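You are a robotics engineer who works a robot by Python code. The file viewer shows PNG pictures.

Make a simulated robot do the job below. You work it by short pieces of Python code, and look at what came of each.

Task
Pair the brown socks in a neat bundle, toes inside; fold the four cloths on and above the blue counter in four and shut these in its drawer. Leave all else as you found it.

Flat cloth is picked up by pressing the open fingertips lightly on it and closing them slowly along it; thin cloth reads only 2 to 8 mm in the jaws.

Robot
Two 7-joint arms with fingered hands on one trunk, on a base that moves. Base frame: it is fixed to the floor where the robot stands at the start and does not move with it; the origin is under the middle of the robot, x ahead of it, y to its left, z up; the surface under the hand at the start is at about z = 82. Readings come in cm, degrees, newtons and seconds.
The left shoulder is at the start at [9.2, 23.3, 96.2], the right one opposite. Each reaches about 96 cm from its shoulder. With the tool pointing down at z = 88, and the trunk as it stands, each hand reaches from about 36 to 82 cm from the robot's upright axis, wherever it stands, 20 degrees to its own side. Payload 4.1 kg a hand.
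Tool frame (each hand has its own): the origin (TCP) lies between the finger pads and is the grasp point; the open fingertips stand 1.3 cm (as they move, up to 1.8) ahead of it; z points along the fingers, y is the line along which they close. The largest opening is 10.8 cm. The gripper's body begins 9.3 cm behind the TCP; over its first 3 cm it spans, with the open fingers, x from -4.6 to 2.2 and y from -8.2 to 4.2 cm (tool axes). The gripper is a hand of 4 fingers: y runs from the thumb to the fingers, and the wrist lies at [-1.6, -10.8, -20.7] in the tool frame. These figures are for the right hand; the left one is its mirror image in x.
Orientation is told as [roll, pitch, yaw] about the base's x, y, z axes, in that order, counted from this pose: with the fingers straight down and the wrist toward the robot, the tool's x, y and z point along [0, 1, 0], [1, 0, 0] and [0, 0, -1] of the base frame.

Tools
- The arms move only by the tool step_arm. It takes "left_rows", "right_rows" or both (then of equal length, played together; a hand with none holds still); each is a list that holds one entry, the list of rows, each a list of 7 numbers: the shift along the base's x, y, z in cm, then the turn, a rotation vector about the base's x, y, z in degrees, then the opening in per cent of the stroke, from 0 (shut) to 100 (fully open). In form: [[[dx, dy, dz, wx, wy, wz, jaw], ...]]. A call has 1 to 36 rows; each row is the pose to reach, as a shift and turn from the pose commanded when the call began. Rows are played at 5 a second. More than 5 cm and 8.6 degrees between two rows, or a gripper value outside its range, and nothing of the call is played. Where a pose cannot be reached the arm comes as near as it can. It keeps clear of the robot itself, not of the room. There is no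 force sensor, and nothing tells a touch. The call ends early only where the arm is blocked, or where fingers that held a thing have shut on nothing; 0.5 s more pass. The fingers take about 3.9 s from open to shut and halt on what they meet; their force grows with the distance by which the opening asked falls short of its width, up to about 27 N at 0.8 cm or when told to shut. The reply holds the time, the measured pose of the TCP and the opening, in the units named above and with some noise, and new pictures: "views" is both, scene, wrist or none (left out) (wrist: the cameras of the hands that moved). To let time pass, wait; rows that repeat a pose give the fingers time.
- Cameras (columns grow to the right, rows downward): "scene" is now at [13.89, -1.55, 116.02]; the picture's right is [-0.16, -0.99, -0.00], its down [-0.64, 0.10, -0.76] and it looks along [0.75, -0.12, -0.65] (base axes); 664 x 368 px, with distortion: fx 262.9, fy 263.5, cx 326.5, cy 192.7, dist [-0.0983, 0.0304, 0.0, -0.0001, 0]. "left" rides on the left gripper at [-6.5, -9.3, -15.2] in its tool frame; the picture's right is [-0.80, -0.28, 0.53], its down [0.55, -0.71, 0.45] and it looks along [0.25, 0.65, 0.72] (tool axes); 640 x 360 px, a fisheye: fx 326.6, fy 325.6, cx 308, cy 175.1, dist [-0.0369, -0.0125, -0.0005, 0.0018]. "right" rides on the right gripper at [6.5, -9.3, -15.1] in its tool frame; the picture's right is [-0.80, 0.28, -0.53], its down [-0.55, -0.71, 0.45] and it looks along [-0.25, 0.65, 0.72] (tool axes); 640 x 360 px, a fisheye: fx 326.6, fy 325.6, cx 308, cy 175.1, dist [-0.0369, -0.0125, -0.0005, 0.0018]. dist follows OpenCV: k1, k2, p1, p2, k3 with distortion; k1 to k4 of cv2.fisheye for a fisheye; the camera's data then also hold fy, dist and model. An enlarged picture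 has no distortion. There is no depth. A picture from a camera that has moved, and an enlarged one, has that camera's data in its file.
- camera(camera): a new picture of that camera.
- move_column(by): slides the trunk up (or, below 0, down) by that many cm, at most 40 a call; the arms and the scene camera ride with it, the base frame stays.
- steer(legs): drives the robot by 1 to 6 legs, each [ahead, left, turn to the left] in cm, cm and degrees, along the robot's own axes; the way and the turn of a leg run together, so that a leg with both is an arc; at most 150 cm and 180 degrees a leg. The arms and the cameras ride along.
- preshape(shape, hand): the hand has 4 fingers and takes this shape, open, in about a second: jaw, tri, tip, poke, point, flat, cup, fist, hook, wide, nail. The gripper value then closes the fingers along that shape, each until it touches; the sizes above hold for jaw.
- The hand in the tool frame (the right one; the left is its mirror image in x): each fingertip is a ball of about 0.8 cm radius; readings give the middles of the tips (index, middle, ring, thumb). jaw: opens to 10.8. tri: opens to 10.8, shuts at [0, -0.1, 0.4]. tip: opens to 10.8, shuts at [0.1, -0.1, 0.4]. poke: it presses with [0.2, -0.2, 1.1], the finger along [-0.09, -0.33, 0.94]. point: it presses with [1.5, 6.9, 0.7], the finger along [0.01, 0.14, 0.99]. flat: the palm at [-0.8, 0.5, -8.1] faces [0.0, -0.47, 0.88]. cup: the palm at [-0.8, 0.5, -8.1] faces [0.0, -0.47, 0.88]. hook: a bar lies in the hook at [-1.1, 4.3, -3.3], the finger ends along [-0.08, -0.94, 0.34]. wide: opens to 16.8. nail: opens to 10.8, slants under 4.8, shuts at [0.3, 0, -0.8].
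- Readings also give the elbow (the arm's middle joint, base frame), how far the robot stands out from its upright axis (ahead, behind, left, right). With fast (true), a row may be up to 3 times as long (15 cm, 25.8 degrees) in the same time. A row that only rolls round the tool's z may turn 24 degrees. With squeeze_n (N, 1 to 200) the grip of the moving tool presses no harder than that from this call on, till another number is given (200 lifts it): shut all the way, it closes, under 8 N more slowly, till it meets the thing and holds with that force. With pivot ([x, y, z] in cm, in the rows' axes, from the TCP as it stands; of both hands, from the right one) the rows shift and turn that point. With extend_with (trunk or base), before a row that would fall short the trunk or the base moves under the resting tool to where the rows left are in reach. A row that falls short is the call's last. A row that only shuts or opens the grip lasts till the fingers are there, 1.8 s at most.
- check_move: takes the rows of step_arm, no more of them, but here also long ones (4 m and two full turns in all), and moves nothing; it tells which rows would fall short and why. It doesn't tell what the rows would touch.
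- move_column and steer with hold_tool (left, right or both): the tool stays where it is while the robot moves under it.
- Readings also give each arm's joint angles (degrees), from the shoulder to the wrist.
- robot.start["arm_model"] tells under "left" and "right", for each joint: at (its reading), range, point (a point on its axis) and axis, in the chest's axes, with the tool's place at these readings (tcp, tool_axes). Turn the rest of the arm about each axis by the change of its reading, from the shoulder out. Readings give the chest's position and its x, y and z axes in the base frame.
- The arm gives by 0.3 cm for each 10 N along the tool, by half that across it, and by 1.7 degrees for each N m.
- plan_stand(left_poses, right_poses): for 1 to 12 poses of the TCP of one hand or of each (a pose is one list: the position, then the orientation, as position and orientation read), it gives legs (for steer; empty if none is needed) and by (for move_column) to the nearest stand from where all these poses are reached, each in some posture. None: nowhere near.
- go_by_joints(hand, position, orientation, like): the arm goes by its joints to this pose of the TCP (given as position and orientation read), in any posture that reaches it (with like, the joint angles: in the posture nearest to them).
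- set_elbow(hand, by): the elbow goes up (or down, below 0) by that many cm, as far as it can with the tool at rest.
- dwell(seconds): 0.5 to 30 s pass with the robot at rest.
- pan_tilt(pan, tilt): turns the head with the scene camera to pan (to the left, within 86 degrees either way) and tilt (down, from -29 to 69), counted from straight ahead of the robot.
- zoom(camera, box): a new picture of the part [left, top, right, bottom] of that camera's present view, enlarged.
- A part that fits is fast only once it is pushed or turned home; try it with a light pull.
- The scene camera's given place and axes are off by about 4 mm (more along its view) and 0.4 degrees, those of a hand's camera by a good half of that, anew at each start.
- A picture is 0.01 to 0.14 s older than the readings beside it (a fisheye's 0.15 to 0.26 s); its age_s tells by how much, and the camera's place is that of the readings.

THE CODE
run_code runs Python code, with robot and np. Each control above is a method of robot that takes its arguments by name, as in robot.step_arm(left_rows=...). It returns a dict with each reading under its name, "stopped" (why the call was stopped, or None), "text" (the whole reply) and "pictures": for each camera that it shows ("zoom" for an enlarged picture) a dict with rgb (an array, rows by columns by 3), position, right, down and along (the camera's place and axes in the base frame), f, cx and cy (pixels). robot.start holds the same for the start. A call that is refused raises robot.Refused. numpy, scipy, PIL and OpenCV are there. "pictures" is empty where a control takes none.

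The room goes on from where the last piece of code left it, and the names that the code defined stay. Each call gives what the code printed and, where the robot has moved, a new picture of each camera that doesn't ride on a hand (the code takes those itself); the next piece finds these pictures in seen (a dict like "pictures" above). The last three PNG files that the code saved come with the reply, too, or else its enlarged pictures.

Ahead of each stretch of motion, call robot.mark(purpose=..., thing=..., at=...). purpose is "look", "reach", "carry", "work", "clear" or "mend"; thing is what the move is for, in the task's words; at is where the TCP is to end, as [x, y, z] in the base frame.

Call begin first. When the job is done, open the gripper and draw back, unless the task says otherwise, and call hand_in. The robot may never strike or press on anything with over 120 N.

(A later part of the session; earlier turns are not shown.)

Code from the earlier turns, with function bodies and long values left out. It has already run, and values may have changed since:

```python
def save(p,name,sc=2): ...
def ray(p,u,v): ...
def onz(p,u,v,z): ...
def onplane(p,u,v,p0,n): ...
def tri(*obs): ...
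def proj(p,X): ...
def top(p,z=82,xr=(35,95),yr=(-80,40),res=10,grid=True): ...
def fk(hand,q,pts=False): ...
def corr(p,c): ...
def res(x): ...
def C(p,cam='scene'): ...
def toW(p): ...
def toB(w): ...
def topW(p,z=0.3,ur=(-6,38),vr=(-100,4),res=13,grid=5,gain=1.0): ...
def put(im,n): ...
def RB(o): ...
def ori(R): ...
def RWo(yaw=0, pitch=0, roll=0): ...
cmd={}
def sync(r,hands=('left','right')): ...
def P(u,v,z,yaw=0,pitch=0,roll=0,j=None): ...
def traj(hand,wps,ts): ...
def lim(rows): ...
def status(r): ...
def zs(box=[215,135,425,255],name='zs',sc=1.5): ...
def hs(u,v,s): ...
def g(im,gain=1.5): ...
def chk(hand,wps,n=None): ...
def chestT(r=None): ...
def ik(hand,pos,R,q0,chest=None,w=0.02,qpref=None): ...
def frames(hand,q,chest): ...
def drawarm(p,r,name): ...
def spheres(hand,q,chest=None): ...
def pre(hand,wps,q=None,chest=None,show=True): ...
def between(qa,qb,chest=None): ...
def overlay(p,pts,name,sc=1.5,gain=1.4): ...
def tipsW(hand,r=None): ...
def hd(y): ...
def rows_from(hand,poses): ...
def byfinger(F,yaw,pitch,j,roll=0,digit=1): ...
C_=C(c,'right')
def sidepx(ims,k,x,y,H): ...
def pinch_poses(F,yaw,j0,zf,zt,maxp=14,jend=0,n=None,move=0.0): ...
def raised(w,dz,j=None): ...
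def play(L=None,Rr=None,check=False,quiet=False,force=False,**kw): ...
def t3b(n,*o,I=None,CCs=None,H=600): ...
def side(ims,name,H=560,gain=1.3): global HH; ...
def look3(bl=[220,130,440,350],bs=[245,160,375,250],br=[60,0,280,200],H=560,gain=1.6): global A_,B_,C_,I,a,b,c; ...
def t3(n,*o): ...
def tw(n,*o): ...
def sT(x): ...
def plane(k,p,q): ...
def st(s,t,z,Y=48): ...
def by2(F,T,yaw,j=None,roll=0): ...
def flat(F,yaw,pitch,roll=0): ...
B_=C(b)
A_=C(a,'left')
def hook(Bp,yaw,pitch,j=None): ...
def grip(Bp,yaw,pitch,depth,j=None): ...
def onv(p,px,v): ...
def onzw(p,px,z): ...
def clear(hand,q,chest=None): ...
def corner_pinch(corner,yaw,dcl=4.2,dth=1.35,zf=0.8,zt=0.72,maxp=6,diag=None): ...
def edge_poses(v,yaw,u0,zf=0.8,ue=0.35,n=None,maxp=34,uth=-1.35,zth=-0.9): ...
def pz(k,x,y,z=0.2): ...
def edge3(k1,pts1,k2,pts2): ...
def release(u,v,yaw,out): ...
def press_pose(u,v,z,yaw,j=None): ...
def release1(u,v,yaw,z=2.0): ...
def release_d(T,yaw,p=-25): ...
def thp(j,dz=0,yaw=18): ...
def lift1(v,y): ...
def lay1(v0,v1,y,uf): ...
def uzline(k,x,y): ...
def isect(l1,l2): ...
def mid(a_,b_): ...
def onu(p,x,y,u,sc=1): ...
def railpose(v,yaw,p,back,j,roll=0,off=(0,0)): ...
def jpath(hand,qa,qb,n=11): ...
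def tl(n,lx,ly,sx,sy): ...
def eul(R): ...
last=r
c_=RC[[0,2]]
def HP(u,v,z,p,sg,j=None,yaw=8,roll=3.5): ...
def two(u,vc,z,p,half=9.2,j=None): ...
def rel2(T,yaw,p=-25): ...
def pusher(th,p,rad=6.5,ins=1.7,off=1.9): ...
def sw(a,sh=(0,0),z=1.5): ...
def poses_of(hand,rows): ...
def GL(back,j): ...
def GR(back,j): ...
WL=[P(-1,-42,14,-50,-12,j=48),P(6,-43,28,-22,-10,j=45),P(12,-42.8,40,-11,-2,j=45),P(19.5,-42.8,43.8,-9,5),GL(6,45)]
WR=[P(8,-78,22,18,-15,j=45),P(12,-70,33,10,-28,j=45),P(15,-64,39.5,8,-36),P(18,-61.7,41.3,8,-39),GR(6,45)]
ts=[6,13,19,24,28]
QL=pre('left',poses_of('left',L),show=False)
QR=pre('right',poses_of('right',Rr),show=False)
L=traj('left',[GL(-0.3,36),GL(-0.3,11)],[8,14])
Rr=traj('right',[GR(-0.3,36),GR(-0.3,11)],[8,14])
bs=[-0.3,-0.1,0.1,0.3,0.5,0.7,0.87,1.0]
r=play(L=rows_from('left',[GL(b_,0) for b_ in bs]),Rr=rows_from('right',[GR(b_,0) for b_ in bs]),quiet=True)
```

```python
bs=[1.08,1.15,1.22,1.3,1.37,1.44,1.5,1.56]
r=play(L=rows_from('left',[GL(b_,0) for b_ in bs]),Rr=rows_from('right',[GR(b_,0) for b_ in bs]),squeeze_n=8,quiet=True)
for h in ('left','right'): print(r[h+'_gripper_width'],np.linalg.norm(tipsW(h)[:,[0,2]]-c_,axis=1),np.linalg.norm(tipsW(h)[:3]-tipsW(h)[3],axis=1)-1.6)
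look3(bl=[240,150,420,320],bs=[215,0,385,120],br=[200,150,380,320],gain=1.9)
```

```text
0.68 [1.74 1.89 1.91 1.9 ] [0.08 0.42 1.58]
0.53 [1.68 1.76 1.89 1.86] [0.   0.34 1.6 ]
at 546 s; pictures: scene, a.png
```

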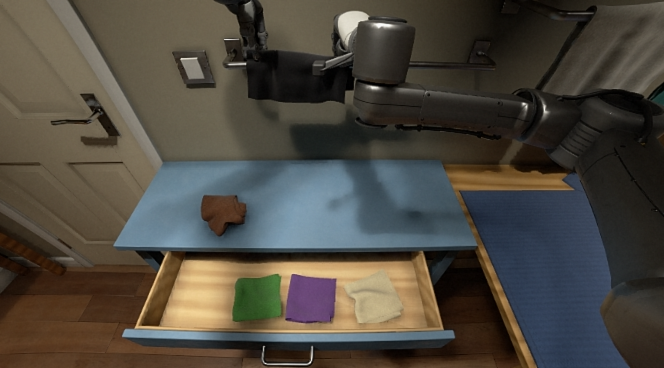

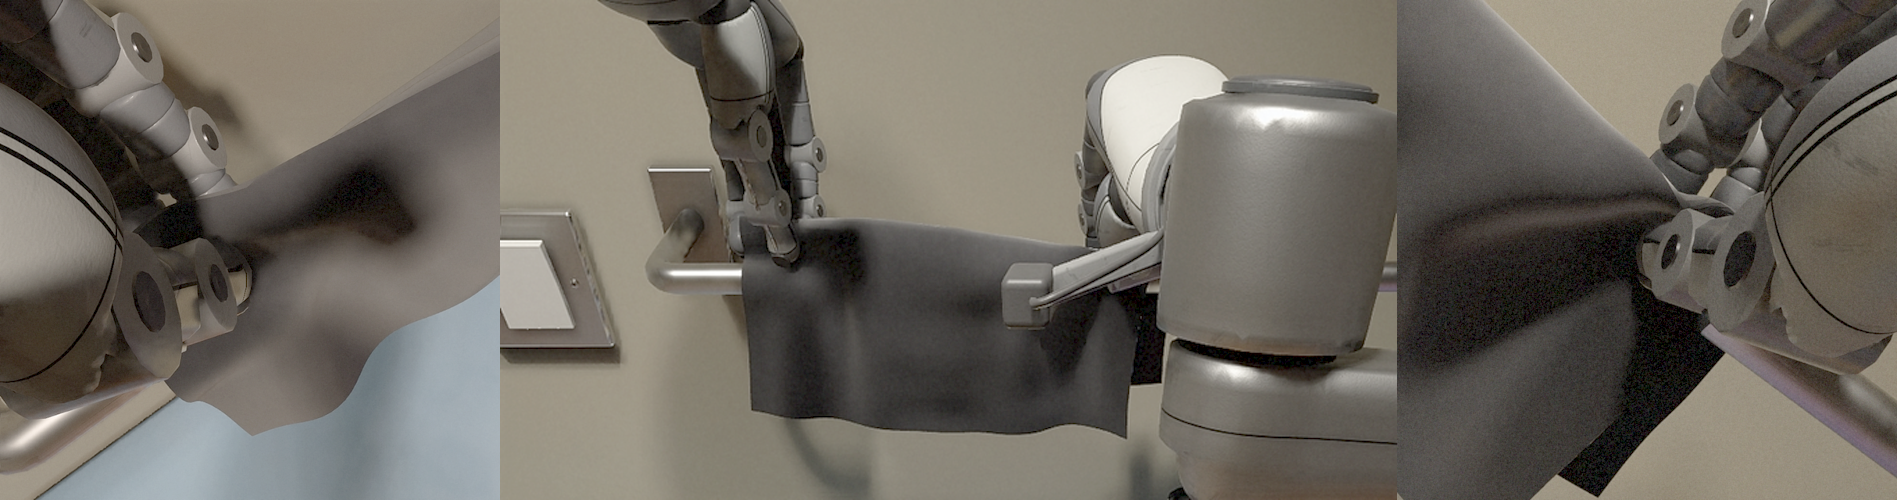

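```python
HANG=[]
robot.mark(purpose='carry',thing='black cloth from the rail to the counter',at=list(toB([5,-57,1.7])))
r=play(L=traj('left',[HP(23.6,-42.9,41.6,-6,1)],[7]),Rr=traj('right',[HP(22.3,-61.3,41.2,-37,-1)],[7]))
for h in ('left','right'): print(np.linalg.norm(tipsW(h)[:3]-tipsW(h)[3],axis=1)-1.6)
look3(bl=[240,150,420,320],bs=[215,0,385,120],br=[200,150,380,320],gain=1.9)
path=[(20,-52.1,46.5,-30),(15,-52.5,47.5,-32),(13.5,-54,40,-30),(15.5,-56,26,-30),(19,-57,14.3,-30)]
WL,WR=map(list,zip(*[two(*p_) for p_ in path]));WL[0]=HP(20.3,-42.9,46.5,-20,1);WR[0]=HP(19.8,-61.3,46.4,-34,-1)
ts=[5,10,16,23,30]
L=traj('left',WL,ts);Rr=traj('right',WR,ts)
QL=pre('left',poses_of('left',L),show=False);QR=pre('right',poses_of('right',Rr),show=False)
for i in (4,9,15,22,29): print(i,QL[i].round(),clear('left',QL[i]),QR[i].round(),clear('right',QR[i]),between(QL[i],QR[i]))
play(L=L,Rr=Rr,check=True)
```

```text
left W [ 23.7  -42.89  41.57] rpy [-2.6  -5.8  -8.11] w 0.61 err [ 0.1   0.01 -0.03] elbowW [-16.58 -18.33  67.3 ] q [132.7, 58.3, -122.2, 103.9, 90.3, -39.9, 66.8]
   tipsW [[24.42, -43.79, 41.34], [24.7, -42.08, 41.36], [24.58, -40.29, 41.49], [23.05, -43.02, 41.34]]
right W [ 22.29 -61.44  41.18] rpy [ -2.7  -36.6   10.19] w 0.53 err [-0.01 -0.14 -0.02] elbowW [ -5.26 -97.64  41.5 ] q [81.8, 46.6, -63.0, 117.9, 22.4, -82.1, 78.7]
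   tipsW [[23.01, -60.43, 41.3], [23.34, -62.35, 41.48], [23.05, -64.16, 41.53], [21.91, -61.44, 40.73]]
t 548.1 stopped None chest [-48.34 -57.46  38.23]
[-0.04  0.3   1.54]
[0.   0.26 1.46]
4 [ 136.   66. -122.  117.   64.  -42.   87.] {} [ 87.  48. -59. 119.  33. -86.  77.] {} (6.5, 'cam', 'cam')
9 [ 137.   73. -123.  131.   40.  -51.  104.] {} [ 89.  50. -56. 126.  39. -93.  79.] {} (5.4, 'cam', 'cam')
15 [ 131.   69. -126.  136.   29.  -55.  115.] {} [ 82.  52. -60. 133.  33. -92.  84.] {} (5.4, 'cam', 'cam')
22 [ 116.   57. -132.  131.    7.  -63.  133.] {} [ 68.  52. -71. 130.  12. -83.  87.] {} (5.4, 'cam', 'cam')
29 [ 104.   46. -135.  118.   -3.  -64.  142.] {} [ 59.  49. -79. 118.  -2. -71.  92.] {} (5.4, 'cam', 'cam')
[(2.21, 3.39), (2.21, 0.72)] ['every row is in reach']
at 549 s; pictures: scene, a.png
```

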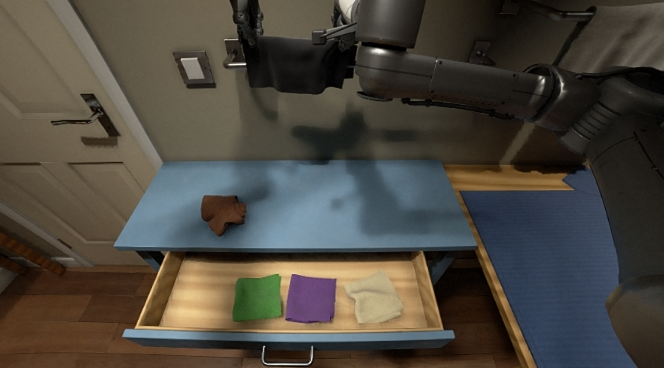

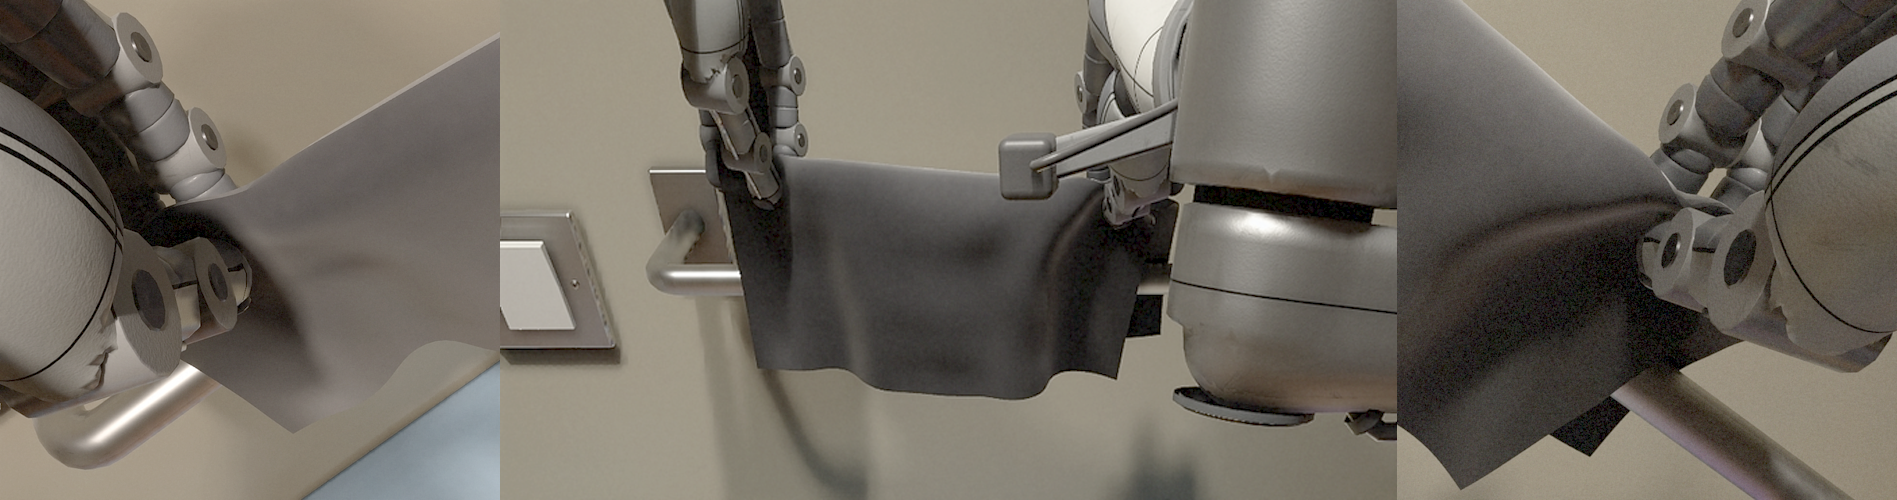

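```python
r=play(L=L,Rr=Rr)
look3(bl=[200,100,520,360],bs=[260,110,400,240],br=[120,100,440,360],gain=1.9)
```

```text
left W [ 19.03 -47.81  14.24] rpy [  1.1  -29.7   -9.11] w 0.57 err [ 0.03 -0.01 -0.06] elbowW [ -6.14 -16.74  47.  ] q [94.7, 50.4, -123.8, 118.8, -2.4, -66.2, 131.0]
   tipsW [[19.84, -48.75, 14.28], [20.02, -47.01, 14.46], [19.86, -45.21, 14.52], [18.53, -47.96, 13.76]]
right W [ 18.9  -66.35  14.27] rpy [ -1.   -29.6    9.29] w 0.53 err [-0.1  -0.15 -0.03] elbowW [ -11.   -102.96   26.7 ] q [56.6, 48.1, -75.5, 118.3, -2.3, -71.3, 89.2]
   tipsW [[19.76, -65.3, 14.3], [19.98, -67.26, 14.43], [19.69, -69.07, 14.51], [18.53, -66.2, 13.85]]
t 555.7 stopped None chest [-48.36 -57.48  38.2 ]
at 556 s; pictures: scene, a.png
```

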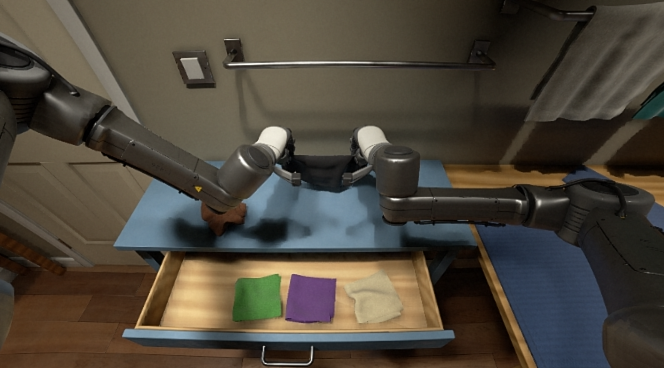

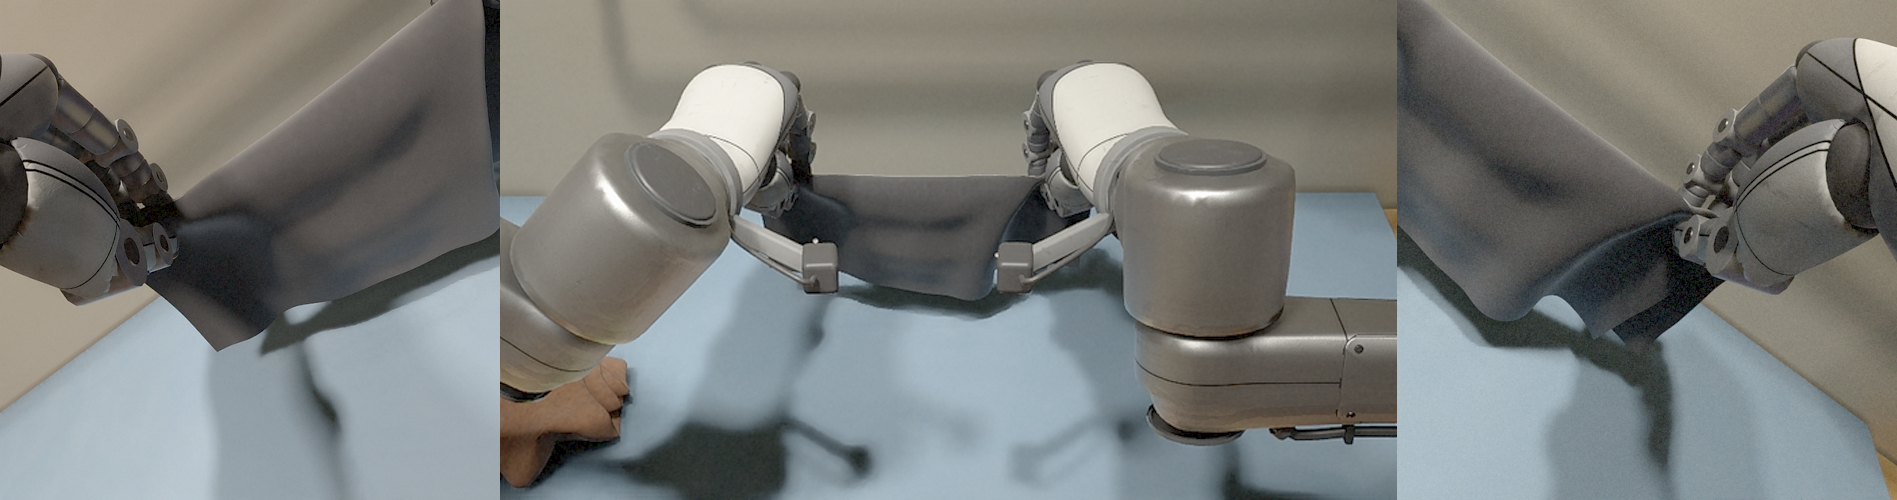

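```python
path=[(17.2,-57,11.5,-30),(11,-57,6.4,-29),(5.0,-57,1.7,-25)];WL,WR=zip(*[two(*p_) for p_ in path])
L=traj('left',WL,[4,12,20]);Rr=traj('right',WR,[4,12,20])
QL=pre('left',poses_of('left',L),show=False);print(clear('left',QL[-1]),clear('left',QL[12]))
r=play(L=L,Rr=Rr)
look3(bl=[200,60,520,360],bs=[260,160,400,260],br=[120,60,440,360],gain=2.0)
```

```text
{'top': (2.6, 'thumb')} {}
left W [  5.04 -47.84   1.66] rpy [  0.2  -24.7   -8.61] w 0.57 err [ 0.04 -0.04 -0.04] elbowW [ -6.66 -15.45  33.4 ] q [73.6, 45.8, -123.5, 127.2, -14.8, -84.9, 129.5]
   tipsW [[5.86, -48.77, 1.63], [6.05, -47.03, 1.79], [5.9, -45.24, 1.87], [4.51, -47.98, 1.23]]
right W [  4.99 -66.4    1.68] rpy [  0.1  -25.1    8.79] w 0.53 err [-0.01 -0.2  -0.02] elbowW [ -17.84 -104.07   17.7 ] q [40.0, 45.7, -84.9, 125.5, -21.0, -79.1, 94.6]
   tipsW [[5.85, -65.36, 1.65], [6.08, -67.32, 1.75], [5.8, -69.13, 1.84], [4.59, -66.25, 1.29]]
t 560.5 stopped None chest [-48.45 -57.49  38.17]
at 561 s; pictures: scene, a.png
```

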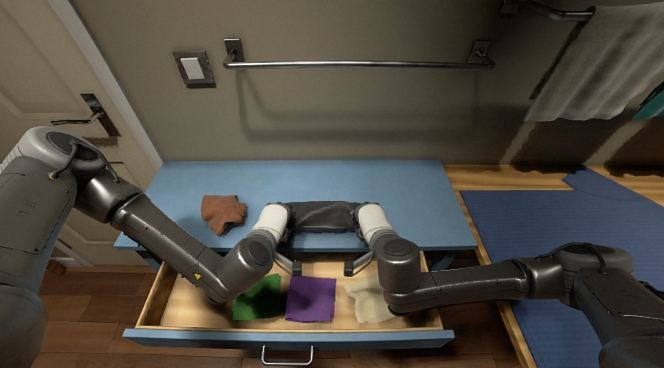

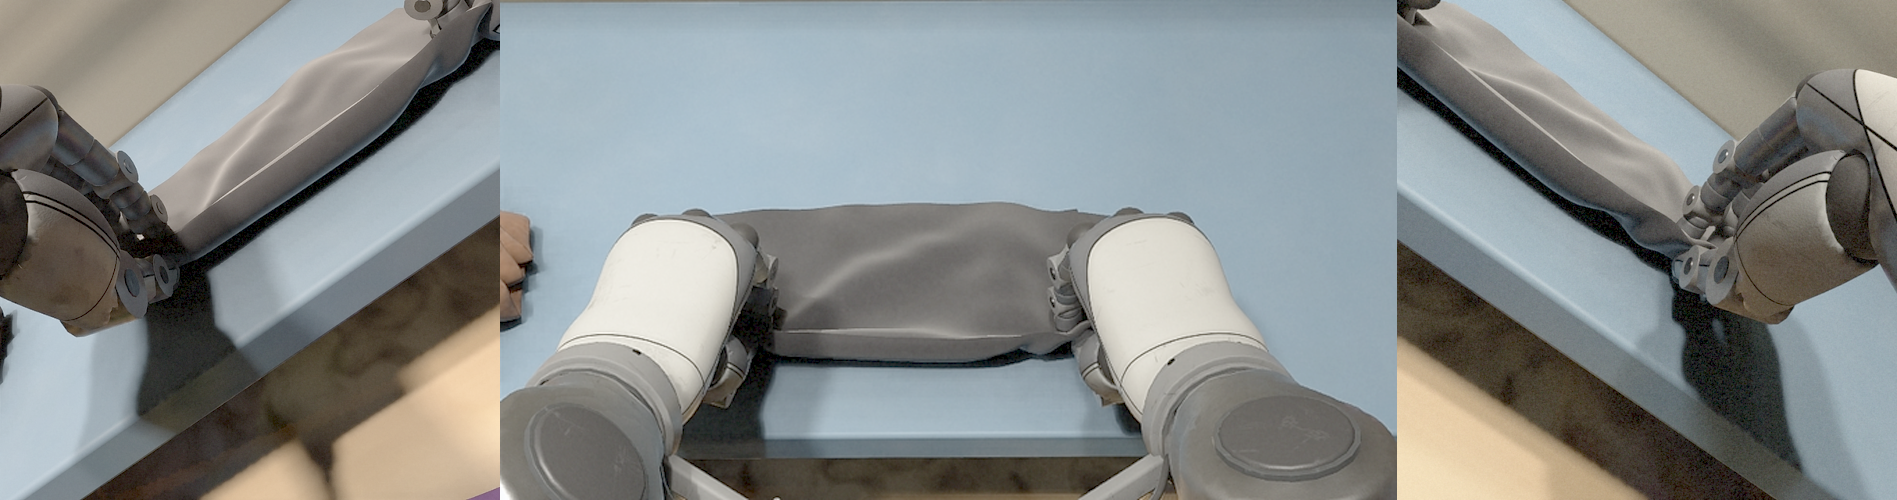

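```python
WL=rel2([4.5,-47.8,1.3],-9)+[P(3,-38,13,-28,-8,j=44)];WR=rel2([4.55,-66.2,1.3],9)+[P(4,-70,11,35,-6,j=60)]
QL=pre('left',WL);QR=pre('right',WR);print([between(a_,b_) for a_,b_ in zip(QL,QR)])
robot.mark(purpose='clear',thing='black cloth',at=list(WR[-1][0]))
r=play(L=traj('left',WL,[4,8,12,19]),Rr=traj('right',WR,[4,8,12,19]))
look3(bl=[260,40,580,340],bs=[265,175,385,255],br=[80,40,400,340],gain=1.9)
put(np.hstack([topW(x,z=0.4,ur=(-3,22),vr=(-74,-40),res=18,gain=1.9) for x in (A_,B_,C_)]),'t')
```

```text
l [  74   46 -123  128  -14  -84  129] 0.0 {'top': (3.1, 'thumb')}
l [  75   47 -123  130  -11  -83  128] 0.0 {'top': (3.9, 'thumb')}
l [  80   51 -119  135   -1  -80  124] 0.0 {}
l [  87   80 -118  139    8  -40   95] 0.0 {}
r [ 41  46 -84 126 -19 -79  94] 0.0 {'top': (3.1, 'thumb')}
r [ 41  46 -84 129 -15 -81  92] 0.0 {'top': (3.9, 'thumb')}
r [ 45  47 -80 134  -2 -86  89] 0.0 {}
r [ 52  64 -71 138  31 -59  61] 0.0 {}
[(5.4, 'cam', 'cam'), (5.6, 'cam', 'cam'), (5.3, 'cam', 'cam'), (25.0, 'knuckle', 'knuckle')]
left W [  3.07 -37.96  12.98] rpy [  0.    -8.2  -28.01] w 4.71 err [ 0.07  0.04 -0.02] elbowW [-18.98  -3.12  49.6 ] q [93.7, 78.8, -126.8, 138.7, 2.7, -38.4, 101.5]
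   tipsW [[5.4, -40.09, 13.04], [6.3, -38.58, 12.96], [7.09, -37.0, 13.46], [0.34, -36.23, 12.2]]
right W [  3.93 -70.18  11.02] rpy [ 0.2  -6.   34.99] w 6.61 err [-0.07 -0.18  0.02] elbowW [ -16.96 -111.17   33.5 ] q [56.9, 66.3, -77.1, 138.3, 28.4, -55.9, 65.7]
   tipsW [[6.67, -67.19, 10.93], [7.7, -68.64, 11.09], [8.88, -69.95, 11.34], [0.95, -72.78, 10.34]]
t 564.8 stopped None chest [-48.49 -57.44  38.31]
at 565 s; pictures: scene, a.png, t.png
```

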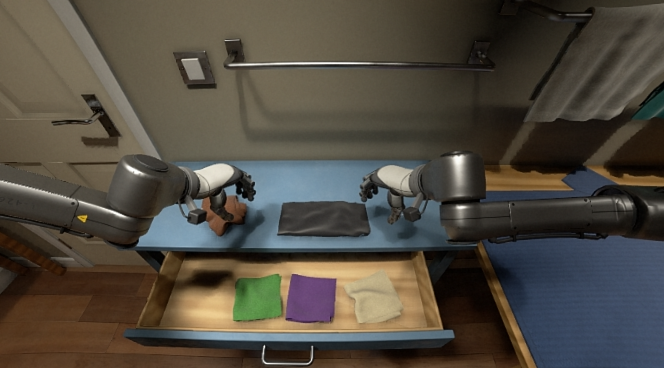

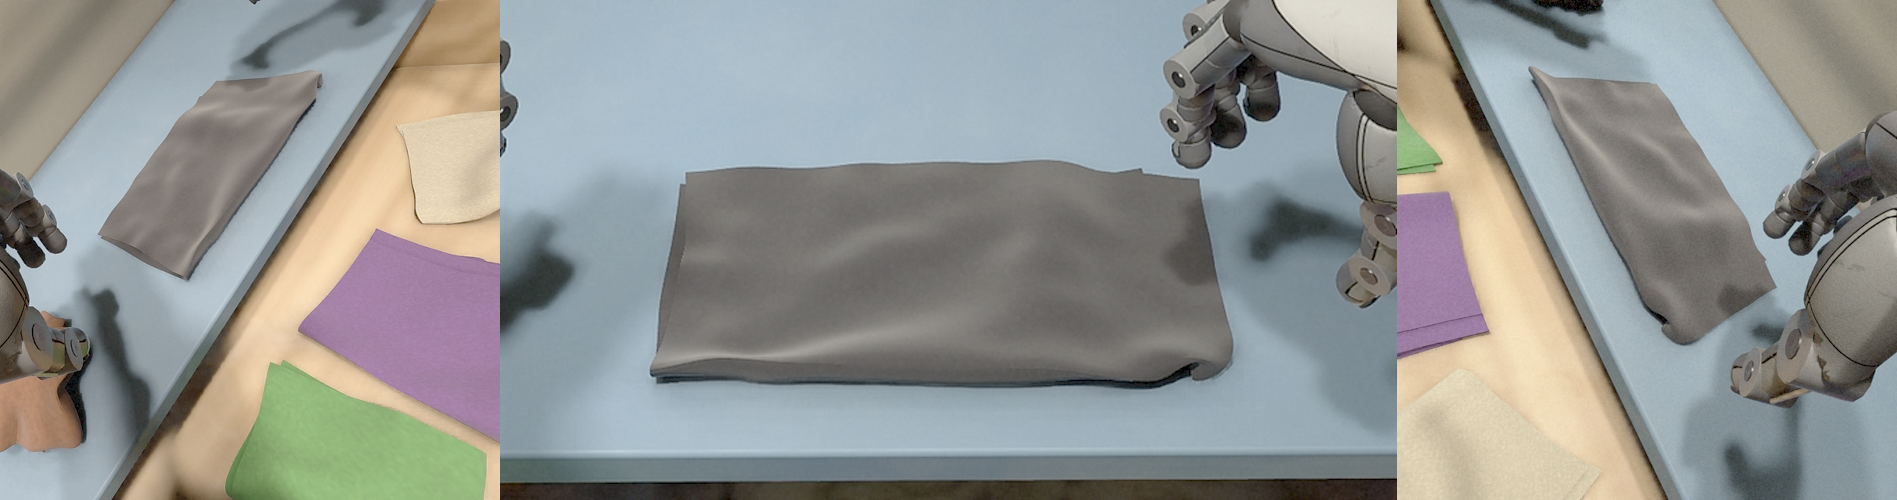

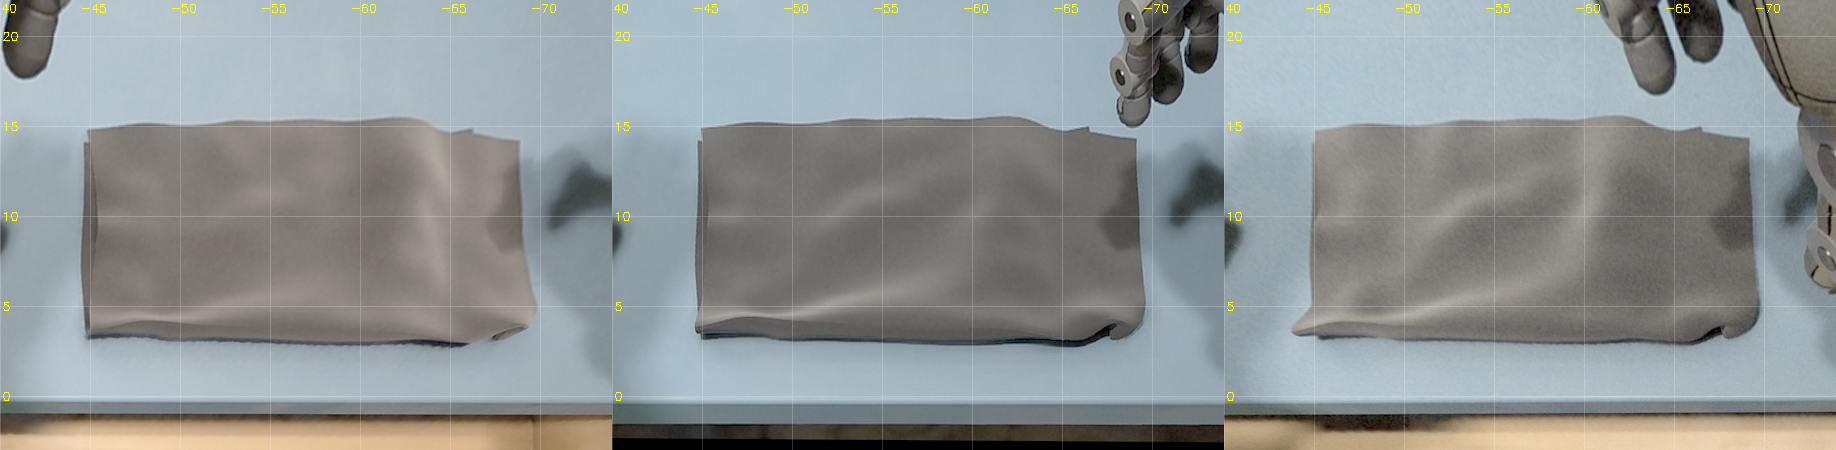

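```python
Wa=[press_pose(8.9,-57,5.2,80,56),press_pose(9.1,-55,1.28,86,55)]
Wb=[press_pose(12,-55.3,1.18,64),press_pose(15,-55.7,1.18,28),press_pose(15.9,-56,1.18,-6)]
Q=pre('right',Wa+Wb);print([between(last['left_joint angles'],q) for q in Q])
robot.mark(purpose='work',thing='turn the halved black cloth for its second fold',at=list(Wb[-1][0]))
r=play(Rr=traj('right',Wa,[10,15]),quiet=True);print(tipsW('right'),toW(np.array(r['right_position']))-toW(cmd['right'][0]),r['right_joint angles'])
r=play(Rr=traj('right',Wb,[6,13,20]))
look3(bl=[300,40,600,300],bs=[260,165,400,265],br=[80,60,420,360],gain=1.9)
put(np.hstack([topW(x,z=0.5,ur=(-3,30),vr=(-70,-42),res=19,gain=1.9) for x in (A_,B_,C_)]),'t')
```

```text
r [ 66  43 -75 110  75 -46  -1] 0.0 {}
r [ 65  38 -77 103  79 -44 -12] 0.0 {'top': (4.0, 'thumb')}
r [ 62  38 -78 104  56 -45  21] 0.0 {'top': (3.9, 'thumb')}
r [ 60  33 -78 103  31 -62  65] 0.0 {'top': (3.9, 'thumb')}
r [ 61  26 -79  99  26 -85  95] 0.0 {'top': (3.9, 'thumb')}
[(13.9, 'knuckle', 'knuckle'), (13.3, 'tcp', 'knuckle'), (15.4, 'tcp', 'knuckle'), (11.5, 'knuckle', 'cam'), (5.8, 'knuckle', 'cam')]
[[  8.43 -51.38   0.98]
 [ 10.4  -51.4    1.01]
 [ 12.12 -51.54   1.32]
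 [  9.29 -58.88   1.09]] [ 0.03 -0.13  0.1 ] [79.7, 39.8, -96.3, 104.4, 84.8, -27.9, -7.0]
left W [  3.07 -37.93  12.97] rpy [  0.    -8.2  -27.91] w 4.71 err [ 0.07  0.07 -0.03] elbowW [-19.    -3.21  49.6 ] q [93.9, 78.8, -126.8, 138.8, 3.0, -38.6, 101.5]
   tipsW [[5.41, -40.06, 13.03], [6.3, -38.55, 12.95], [7.09, -36.97, 13.45], [0.35, -36.21, 12.19]]
right W [ 15.81 -56.1    1.4 ] rpy [ 0.2  -0.7  -6.01] w 4.41 err [-0.09 -0.1   0.22] elbowW [ -6.42 -89.08  22.5 ] q [60.3, 25.6, -77.0, 100.2, 25.3, -86.5, 94.2]
   tipsW [[18.72, -55.61, 1.01], [18.66, -57.32, 1.01], [17.9, -59.05, 1.42], [12.73, -56.03, 1.05]]
t 572.7 stopped None chest [-48.47 -57.35  38.2 ]
at 573 s; pictures: scene, a.png, t.png
```

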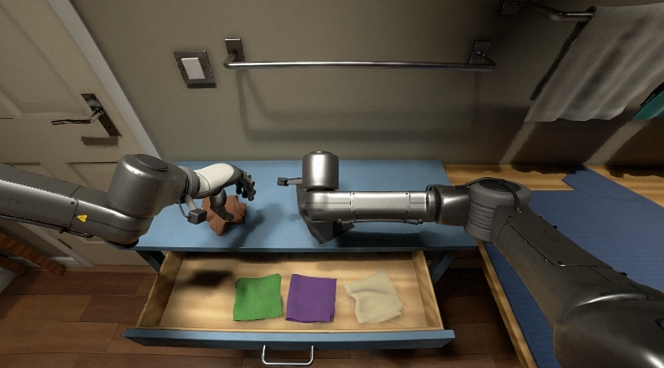

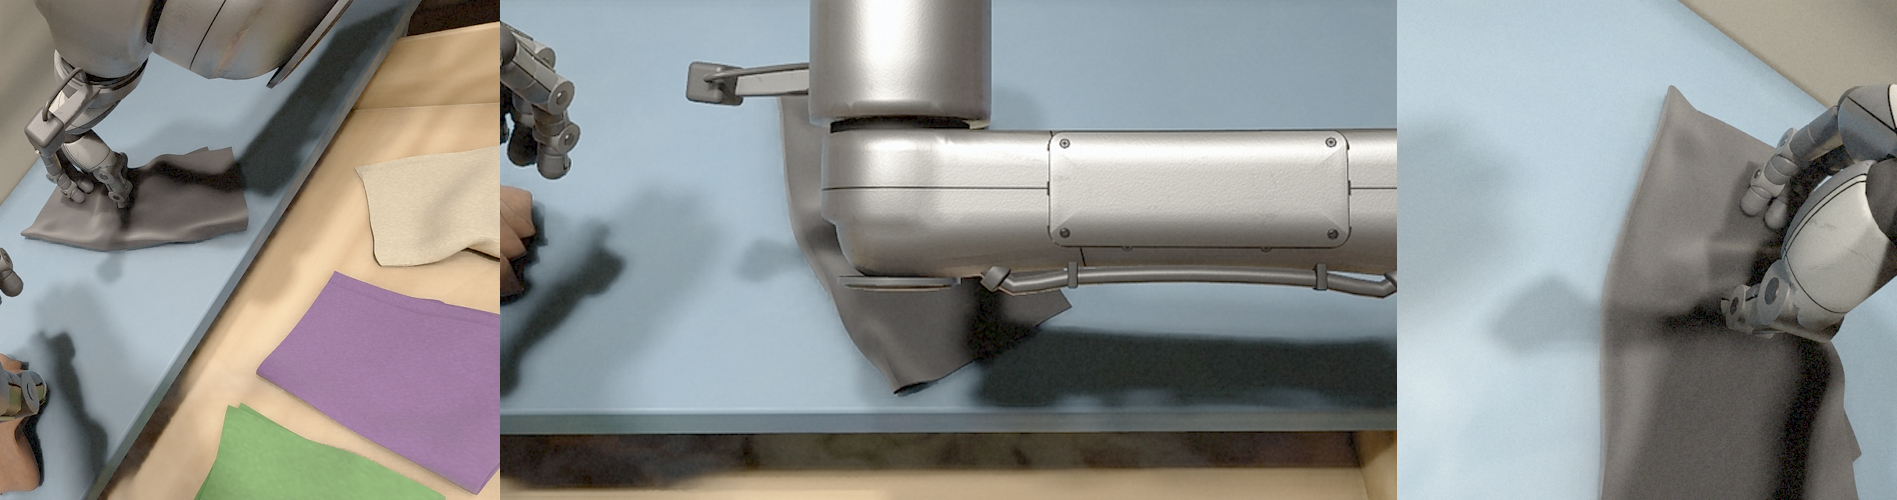

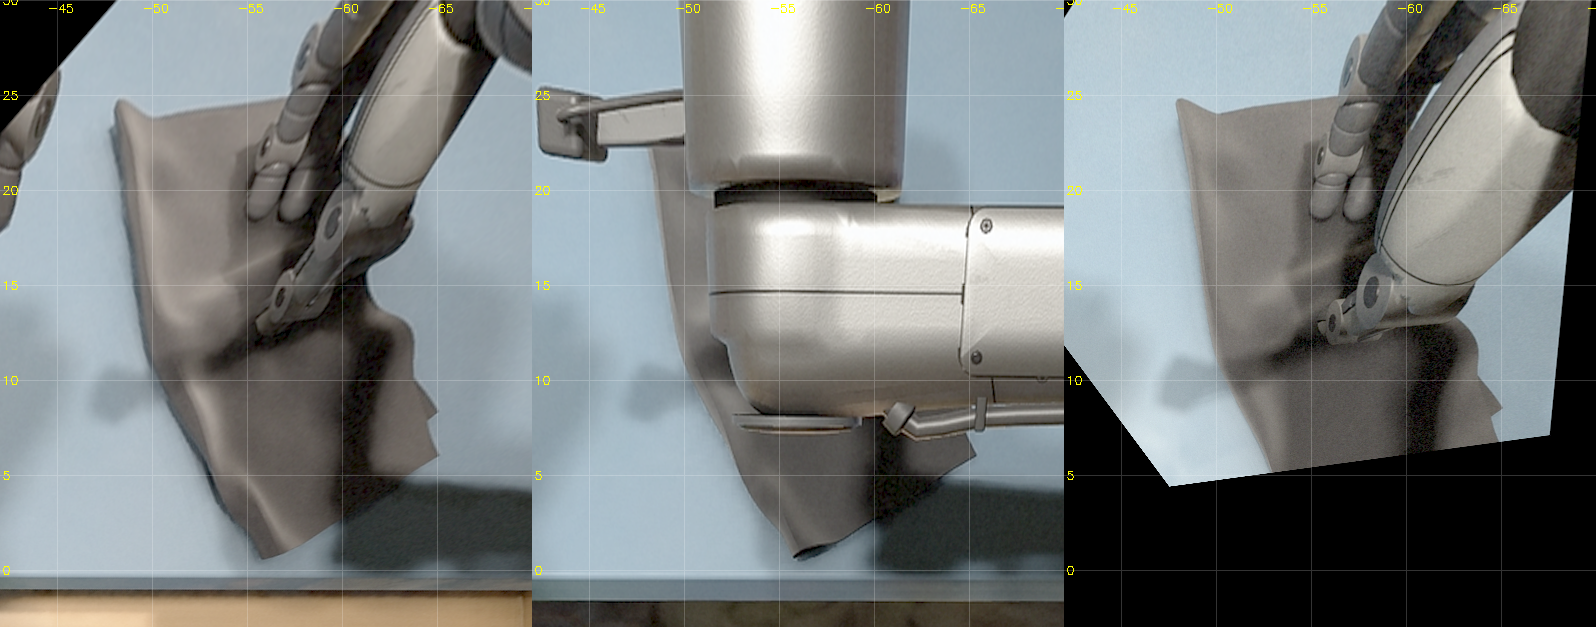

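```python
robot.mark(purpose='mend',thing='straighten the halved black cloth',at=list(toB([4,-60,1.3])))
r=play(Rr=traj('right',[P(15.2,-56.3,5,-2,-2,j=56),P(5,-61,8,22,-12,j=62)],[3,10]),quiet=True)
look3(bl=[300,40,600,300],bs=[260,165,400,265],br=[80,40,420,360],gain=1.9)
put(np.hstack([topW(x,z=0.5,ur=(-3,30),vr=(-70,-42),res=19,gain=1.9) for x in (A_,B_,C_)]),'t')
```

```text
at 576 s; pictures: scene, a.png, t.png
```

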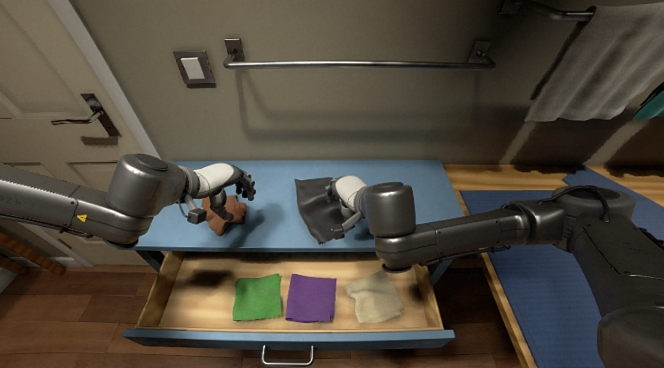

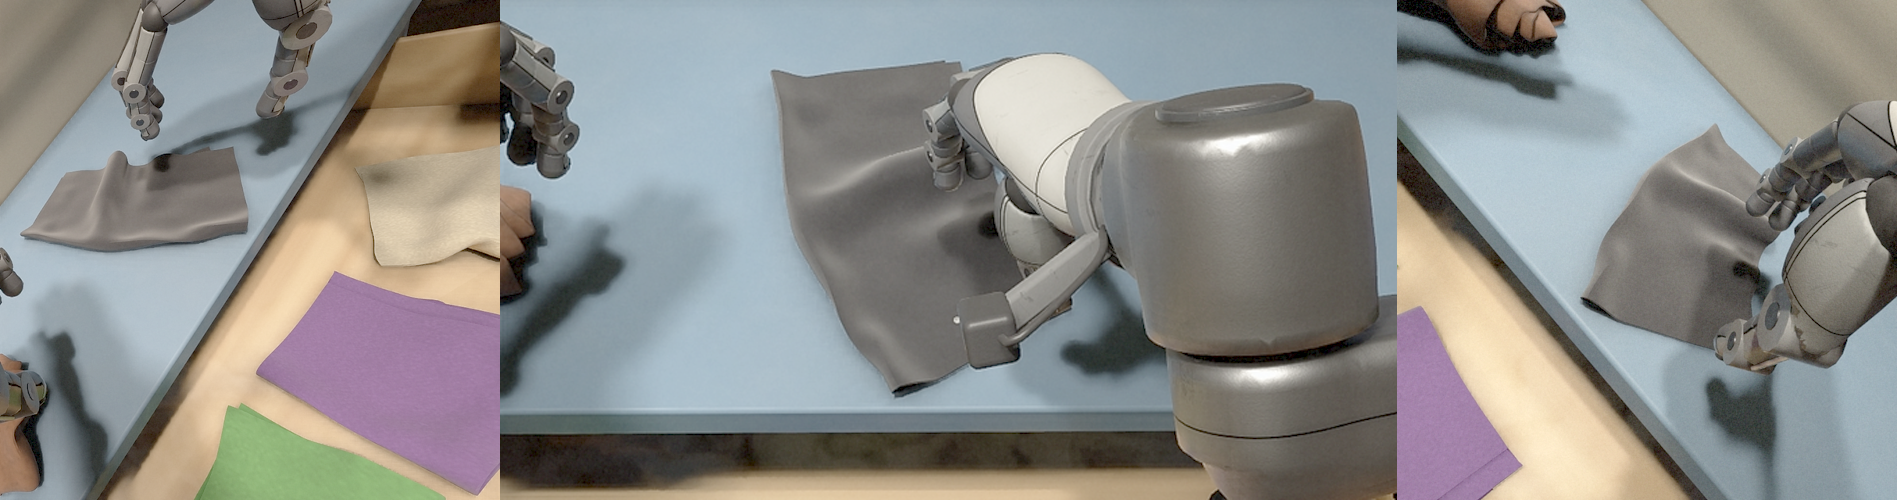

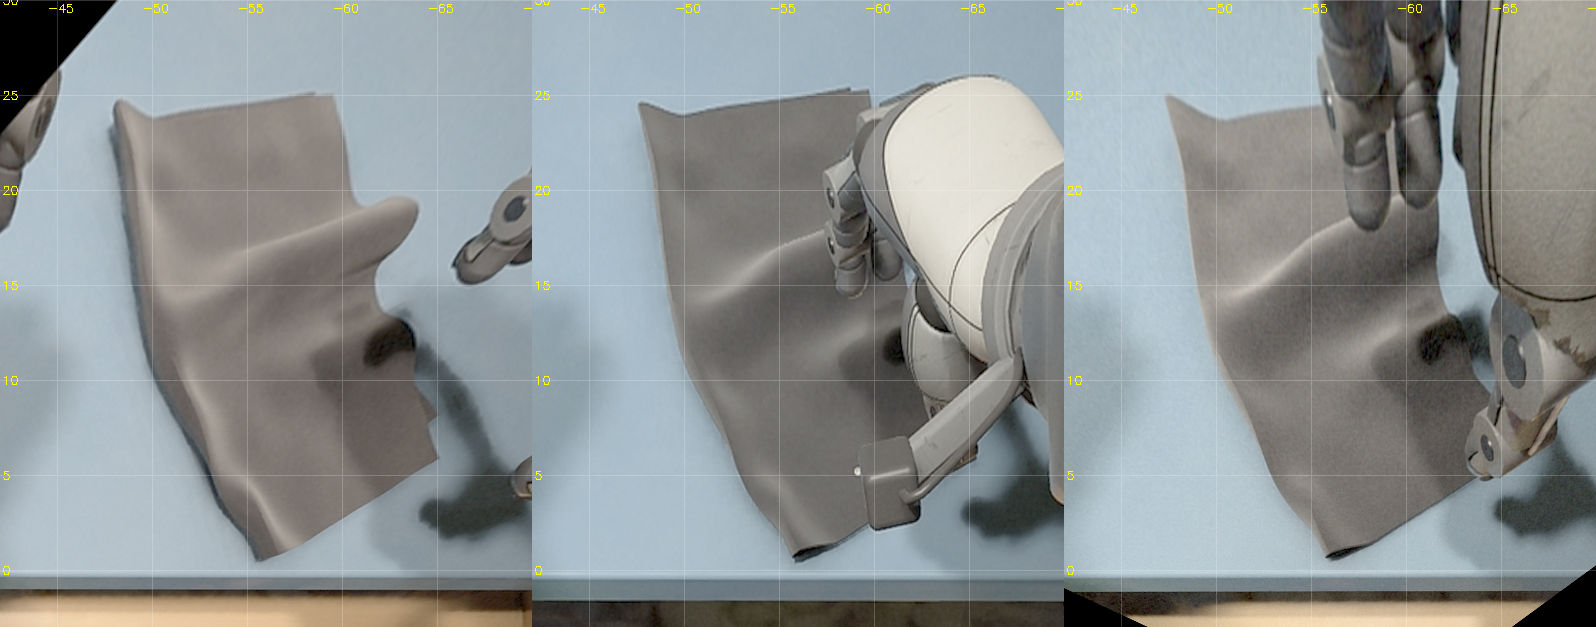

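```python
S=[byfinger([8.4,-60.9,4.0],24,8,40),byfinger([8.4,-60.9,0.95],24,10,36),byfinger([6.2,-60.2,0.93],15,10,36),byfinger([3.6,-59.0,0.93],5,10,36)]
pre('right',S)
r=play(Rr=traj('right',S,[6,10,14,19]))
look3(bl=[300,40,600,300],bs=[260,165,400,265],br=[80,40,420,360],gain=1.9)
put(np.hstack([topW(x,z=0.5,ur=(-3,30),vr=(-70,-42),res=19,gain=1.9) for x in (A_,B_,C_)]),'t')
```

```text
r [ 61  44 -78 124  39 -75  72] 0.0 {}
r [ 60  43 -80 120  39 -73  71] 0.0 {'top': (5.2, 'thumb')}
r [ 59  40 -81 123  36 -81  83] 0.0 {'top': (5.1, 'thumb')}
r [ 59  36 -82 126  34 -91  97] 0.0 {'top': (5.3, 'thumb')}
left W [  3.08 -37.93  12.98] rpy [  0.    -8.2  -27.91] w 4.71 err [ 0.08  0.07 -0.02] elbowW [-18.98  -3.12  49.6 ] q [93.8, 78.8, -126.8, 138.8, 2.9, -38.6, 101.5]
   tipsW [[5.42, -40.06, 13.04], [6.31, -38.55, 12.96], [7.1, -36.97, 13.46], [0.36, -36.21, 12.2]]
right W [  1.03 -59.37   1.89] rpy [-0.1   9.5   4.69] w 3.88 err [ 0.06 -0.14  0.09] elbowW [ -7.91 -95.73  24.3 ] q [59.4, 36.1, -82.6, 126.7, 33.4, -91.1, 97.6]
   tipsW [[3.52, -58.21, 0.95], [3.72, -60.22, 1.05], [4.01, -61.83, 1.39], [-1.76, -59.8, 2.07]]
t 580.0 stopped None chest [-48.47 -57.37  38.23]
at 580 s; pictures: scene, a.png, t.png
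```

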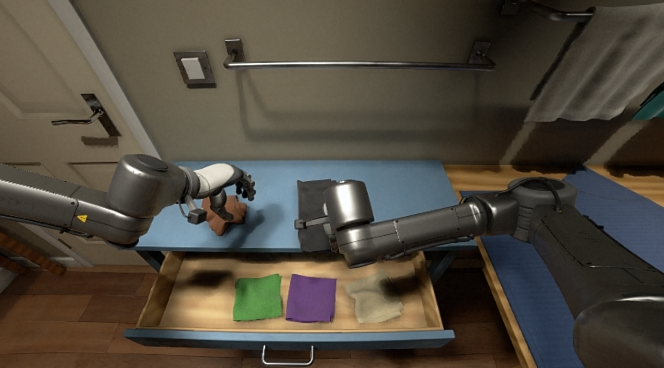

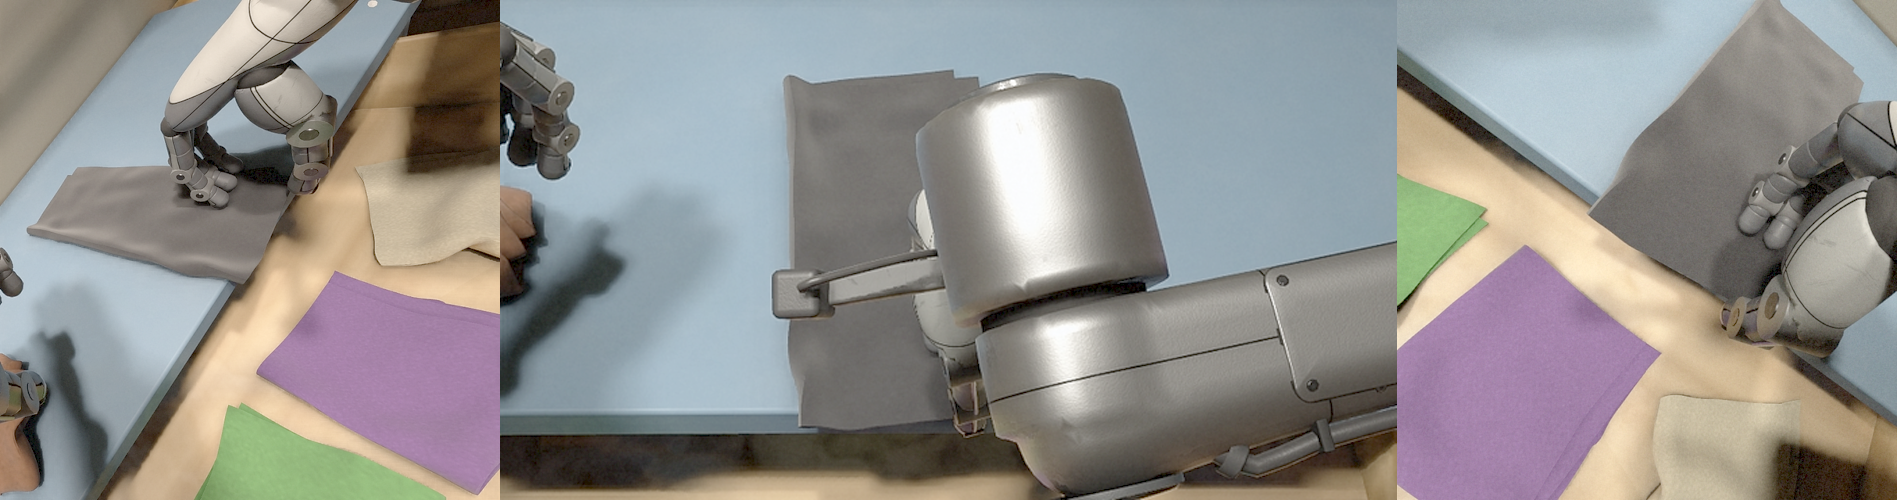

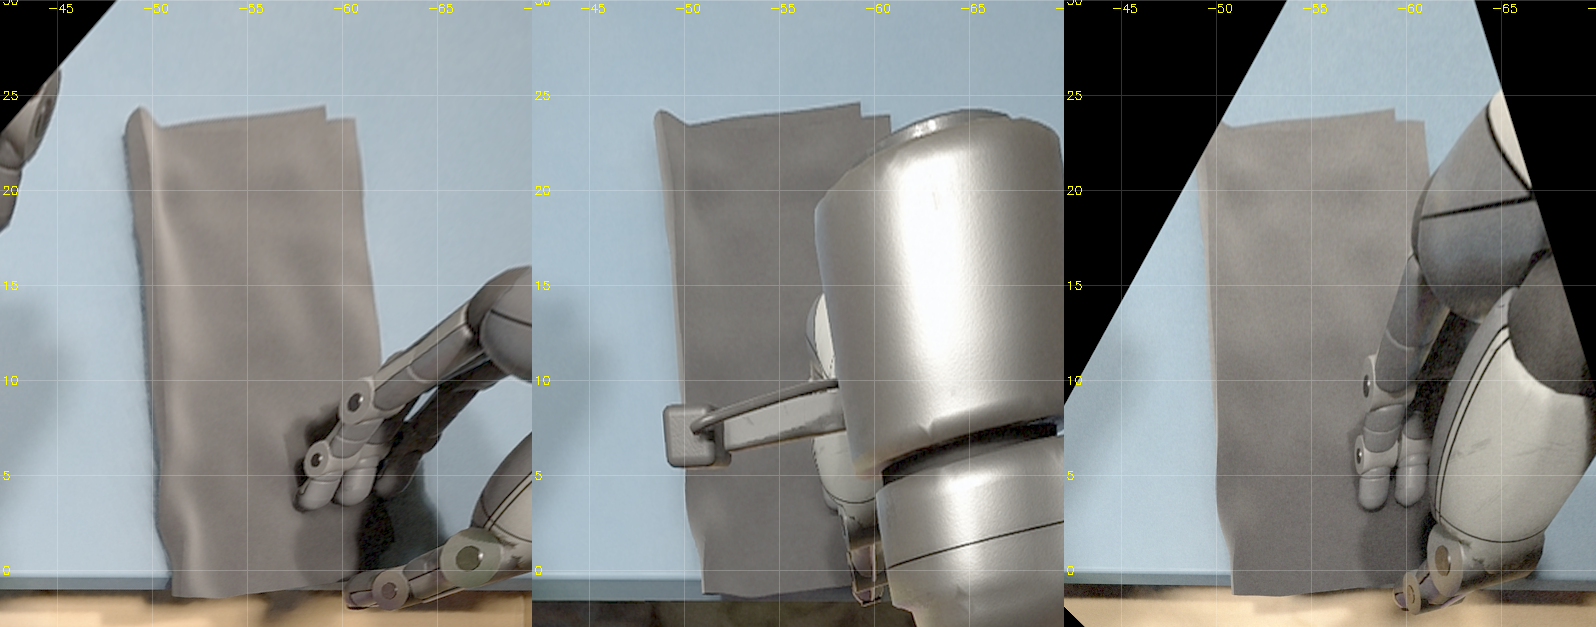

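```python
def ft_pose(uf,zf,uth,zth,v,yaw,maxp=36):
    du=(uf-uth)/np.cos(np.radians(yaw));p=min(np.degrees(np.arctan2(zf-zth+0.1,du)),maxp)
    gap=du/np.cos(np.radians(p));return byfinger([uf,v,zf],yaw,-p,max((gap-1.6)/10.8*100,0))
v2=-55.7;y2=3
E=[ft_pose(2.9,0.92,-2.9,-1.6,v2,y2)]
pre('right',[raised(E[0],3.3),E[0]])
robot.mark(purpose='reach',thing='near short edge of the halved black cloth',at=list(E[0][0]))
r=play(Rr=traj('right',[byfinger([3.6,-58.6,3.2],5,4,40),raised(E[0],3.3)],[3,9]),quiet=True);print(tipsW('right'),E[0][2])
look3(bl=[380,90,500,200],bs=[280,165,380,265],br=[180,140,420,360],gain=2.1)
put(np.hstack([topW(x,z=0.4,ur=(-4,28),vr=(-70,-42),res=19,gain=2.1) for x in (A_,B_,C_)]),'t')
```

```text
r [  51   26  -96  125  -15 -105  103] 0.0 {}
r [  49   26  -98  120  -17 -102  105] 0.0 {'top': (4.0, 'thumb')}
[[  2.84 -54.97   4.12]
 [  2.9  -56.86   4.16]
 [  2.96 -58.49   4.44]
 [ -2.86 -56.48   1.69]] 44.181124161347284
at 582 s; pictures: scene, a.png, t.png
```

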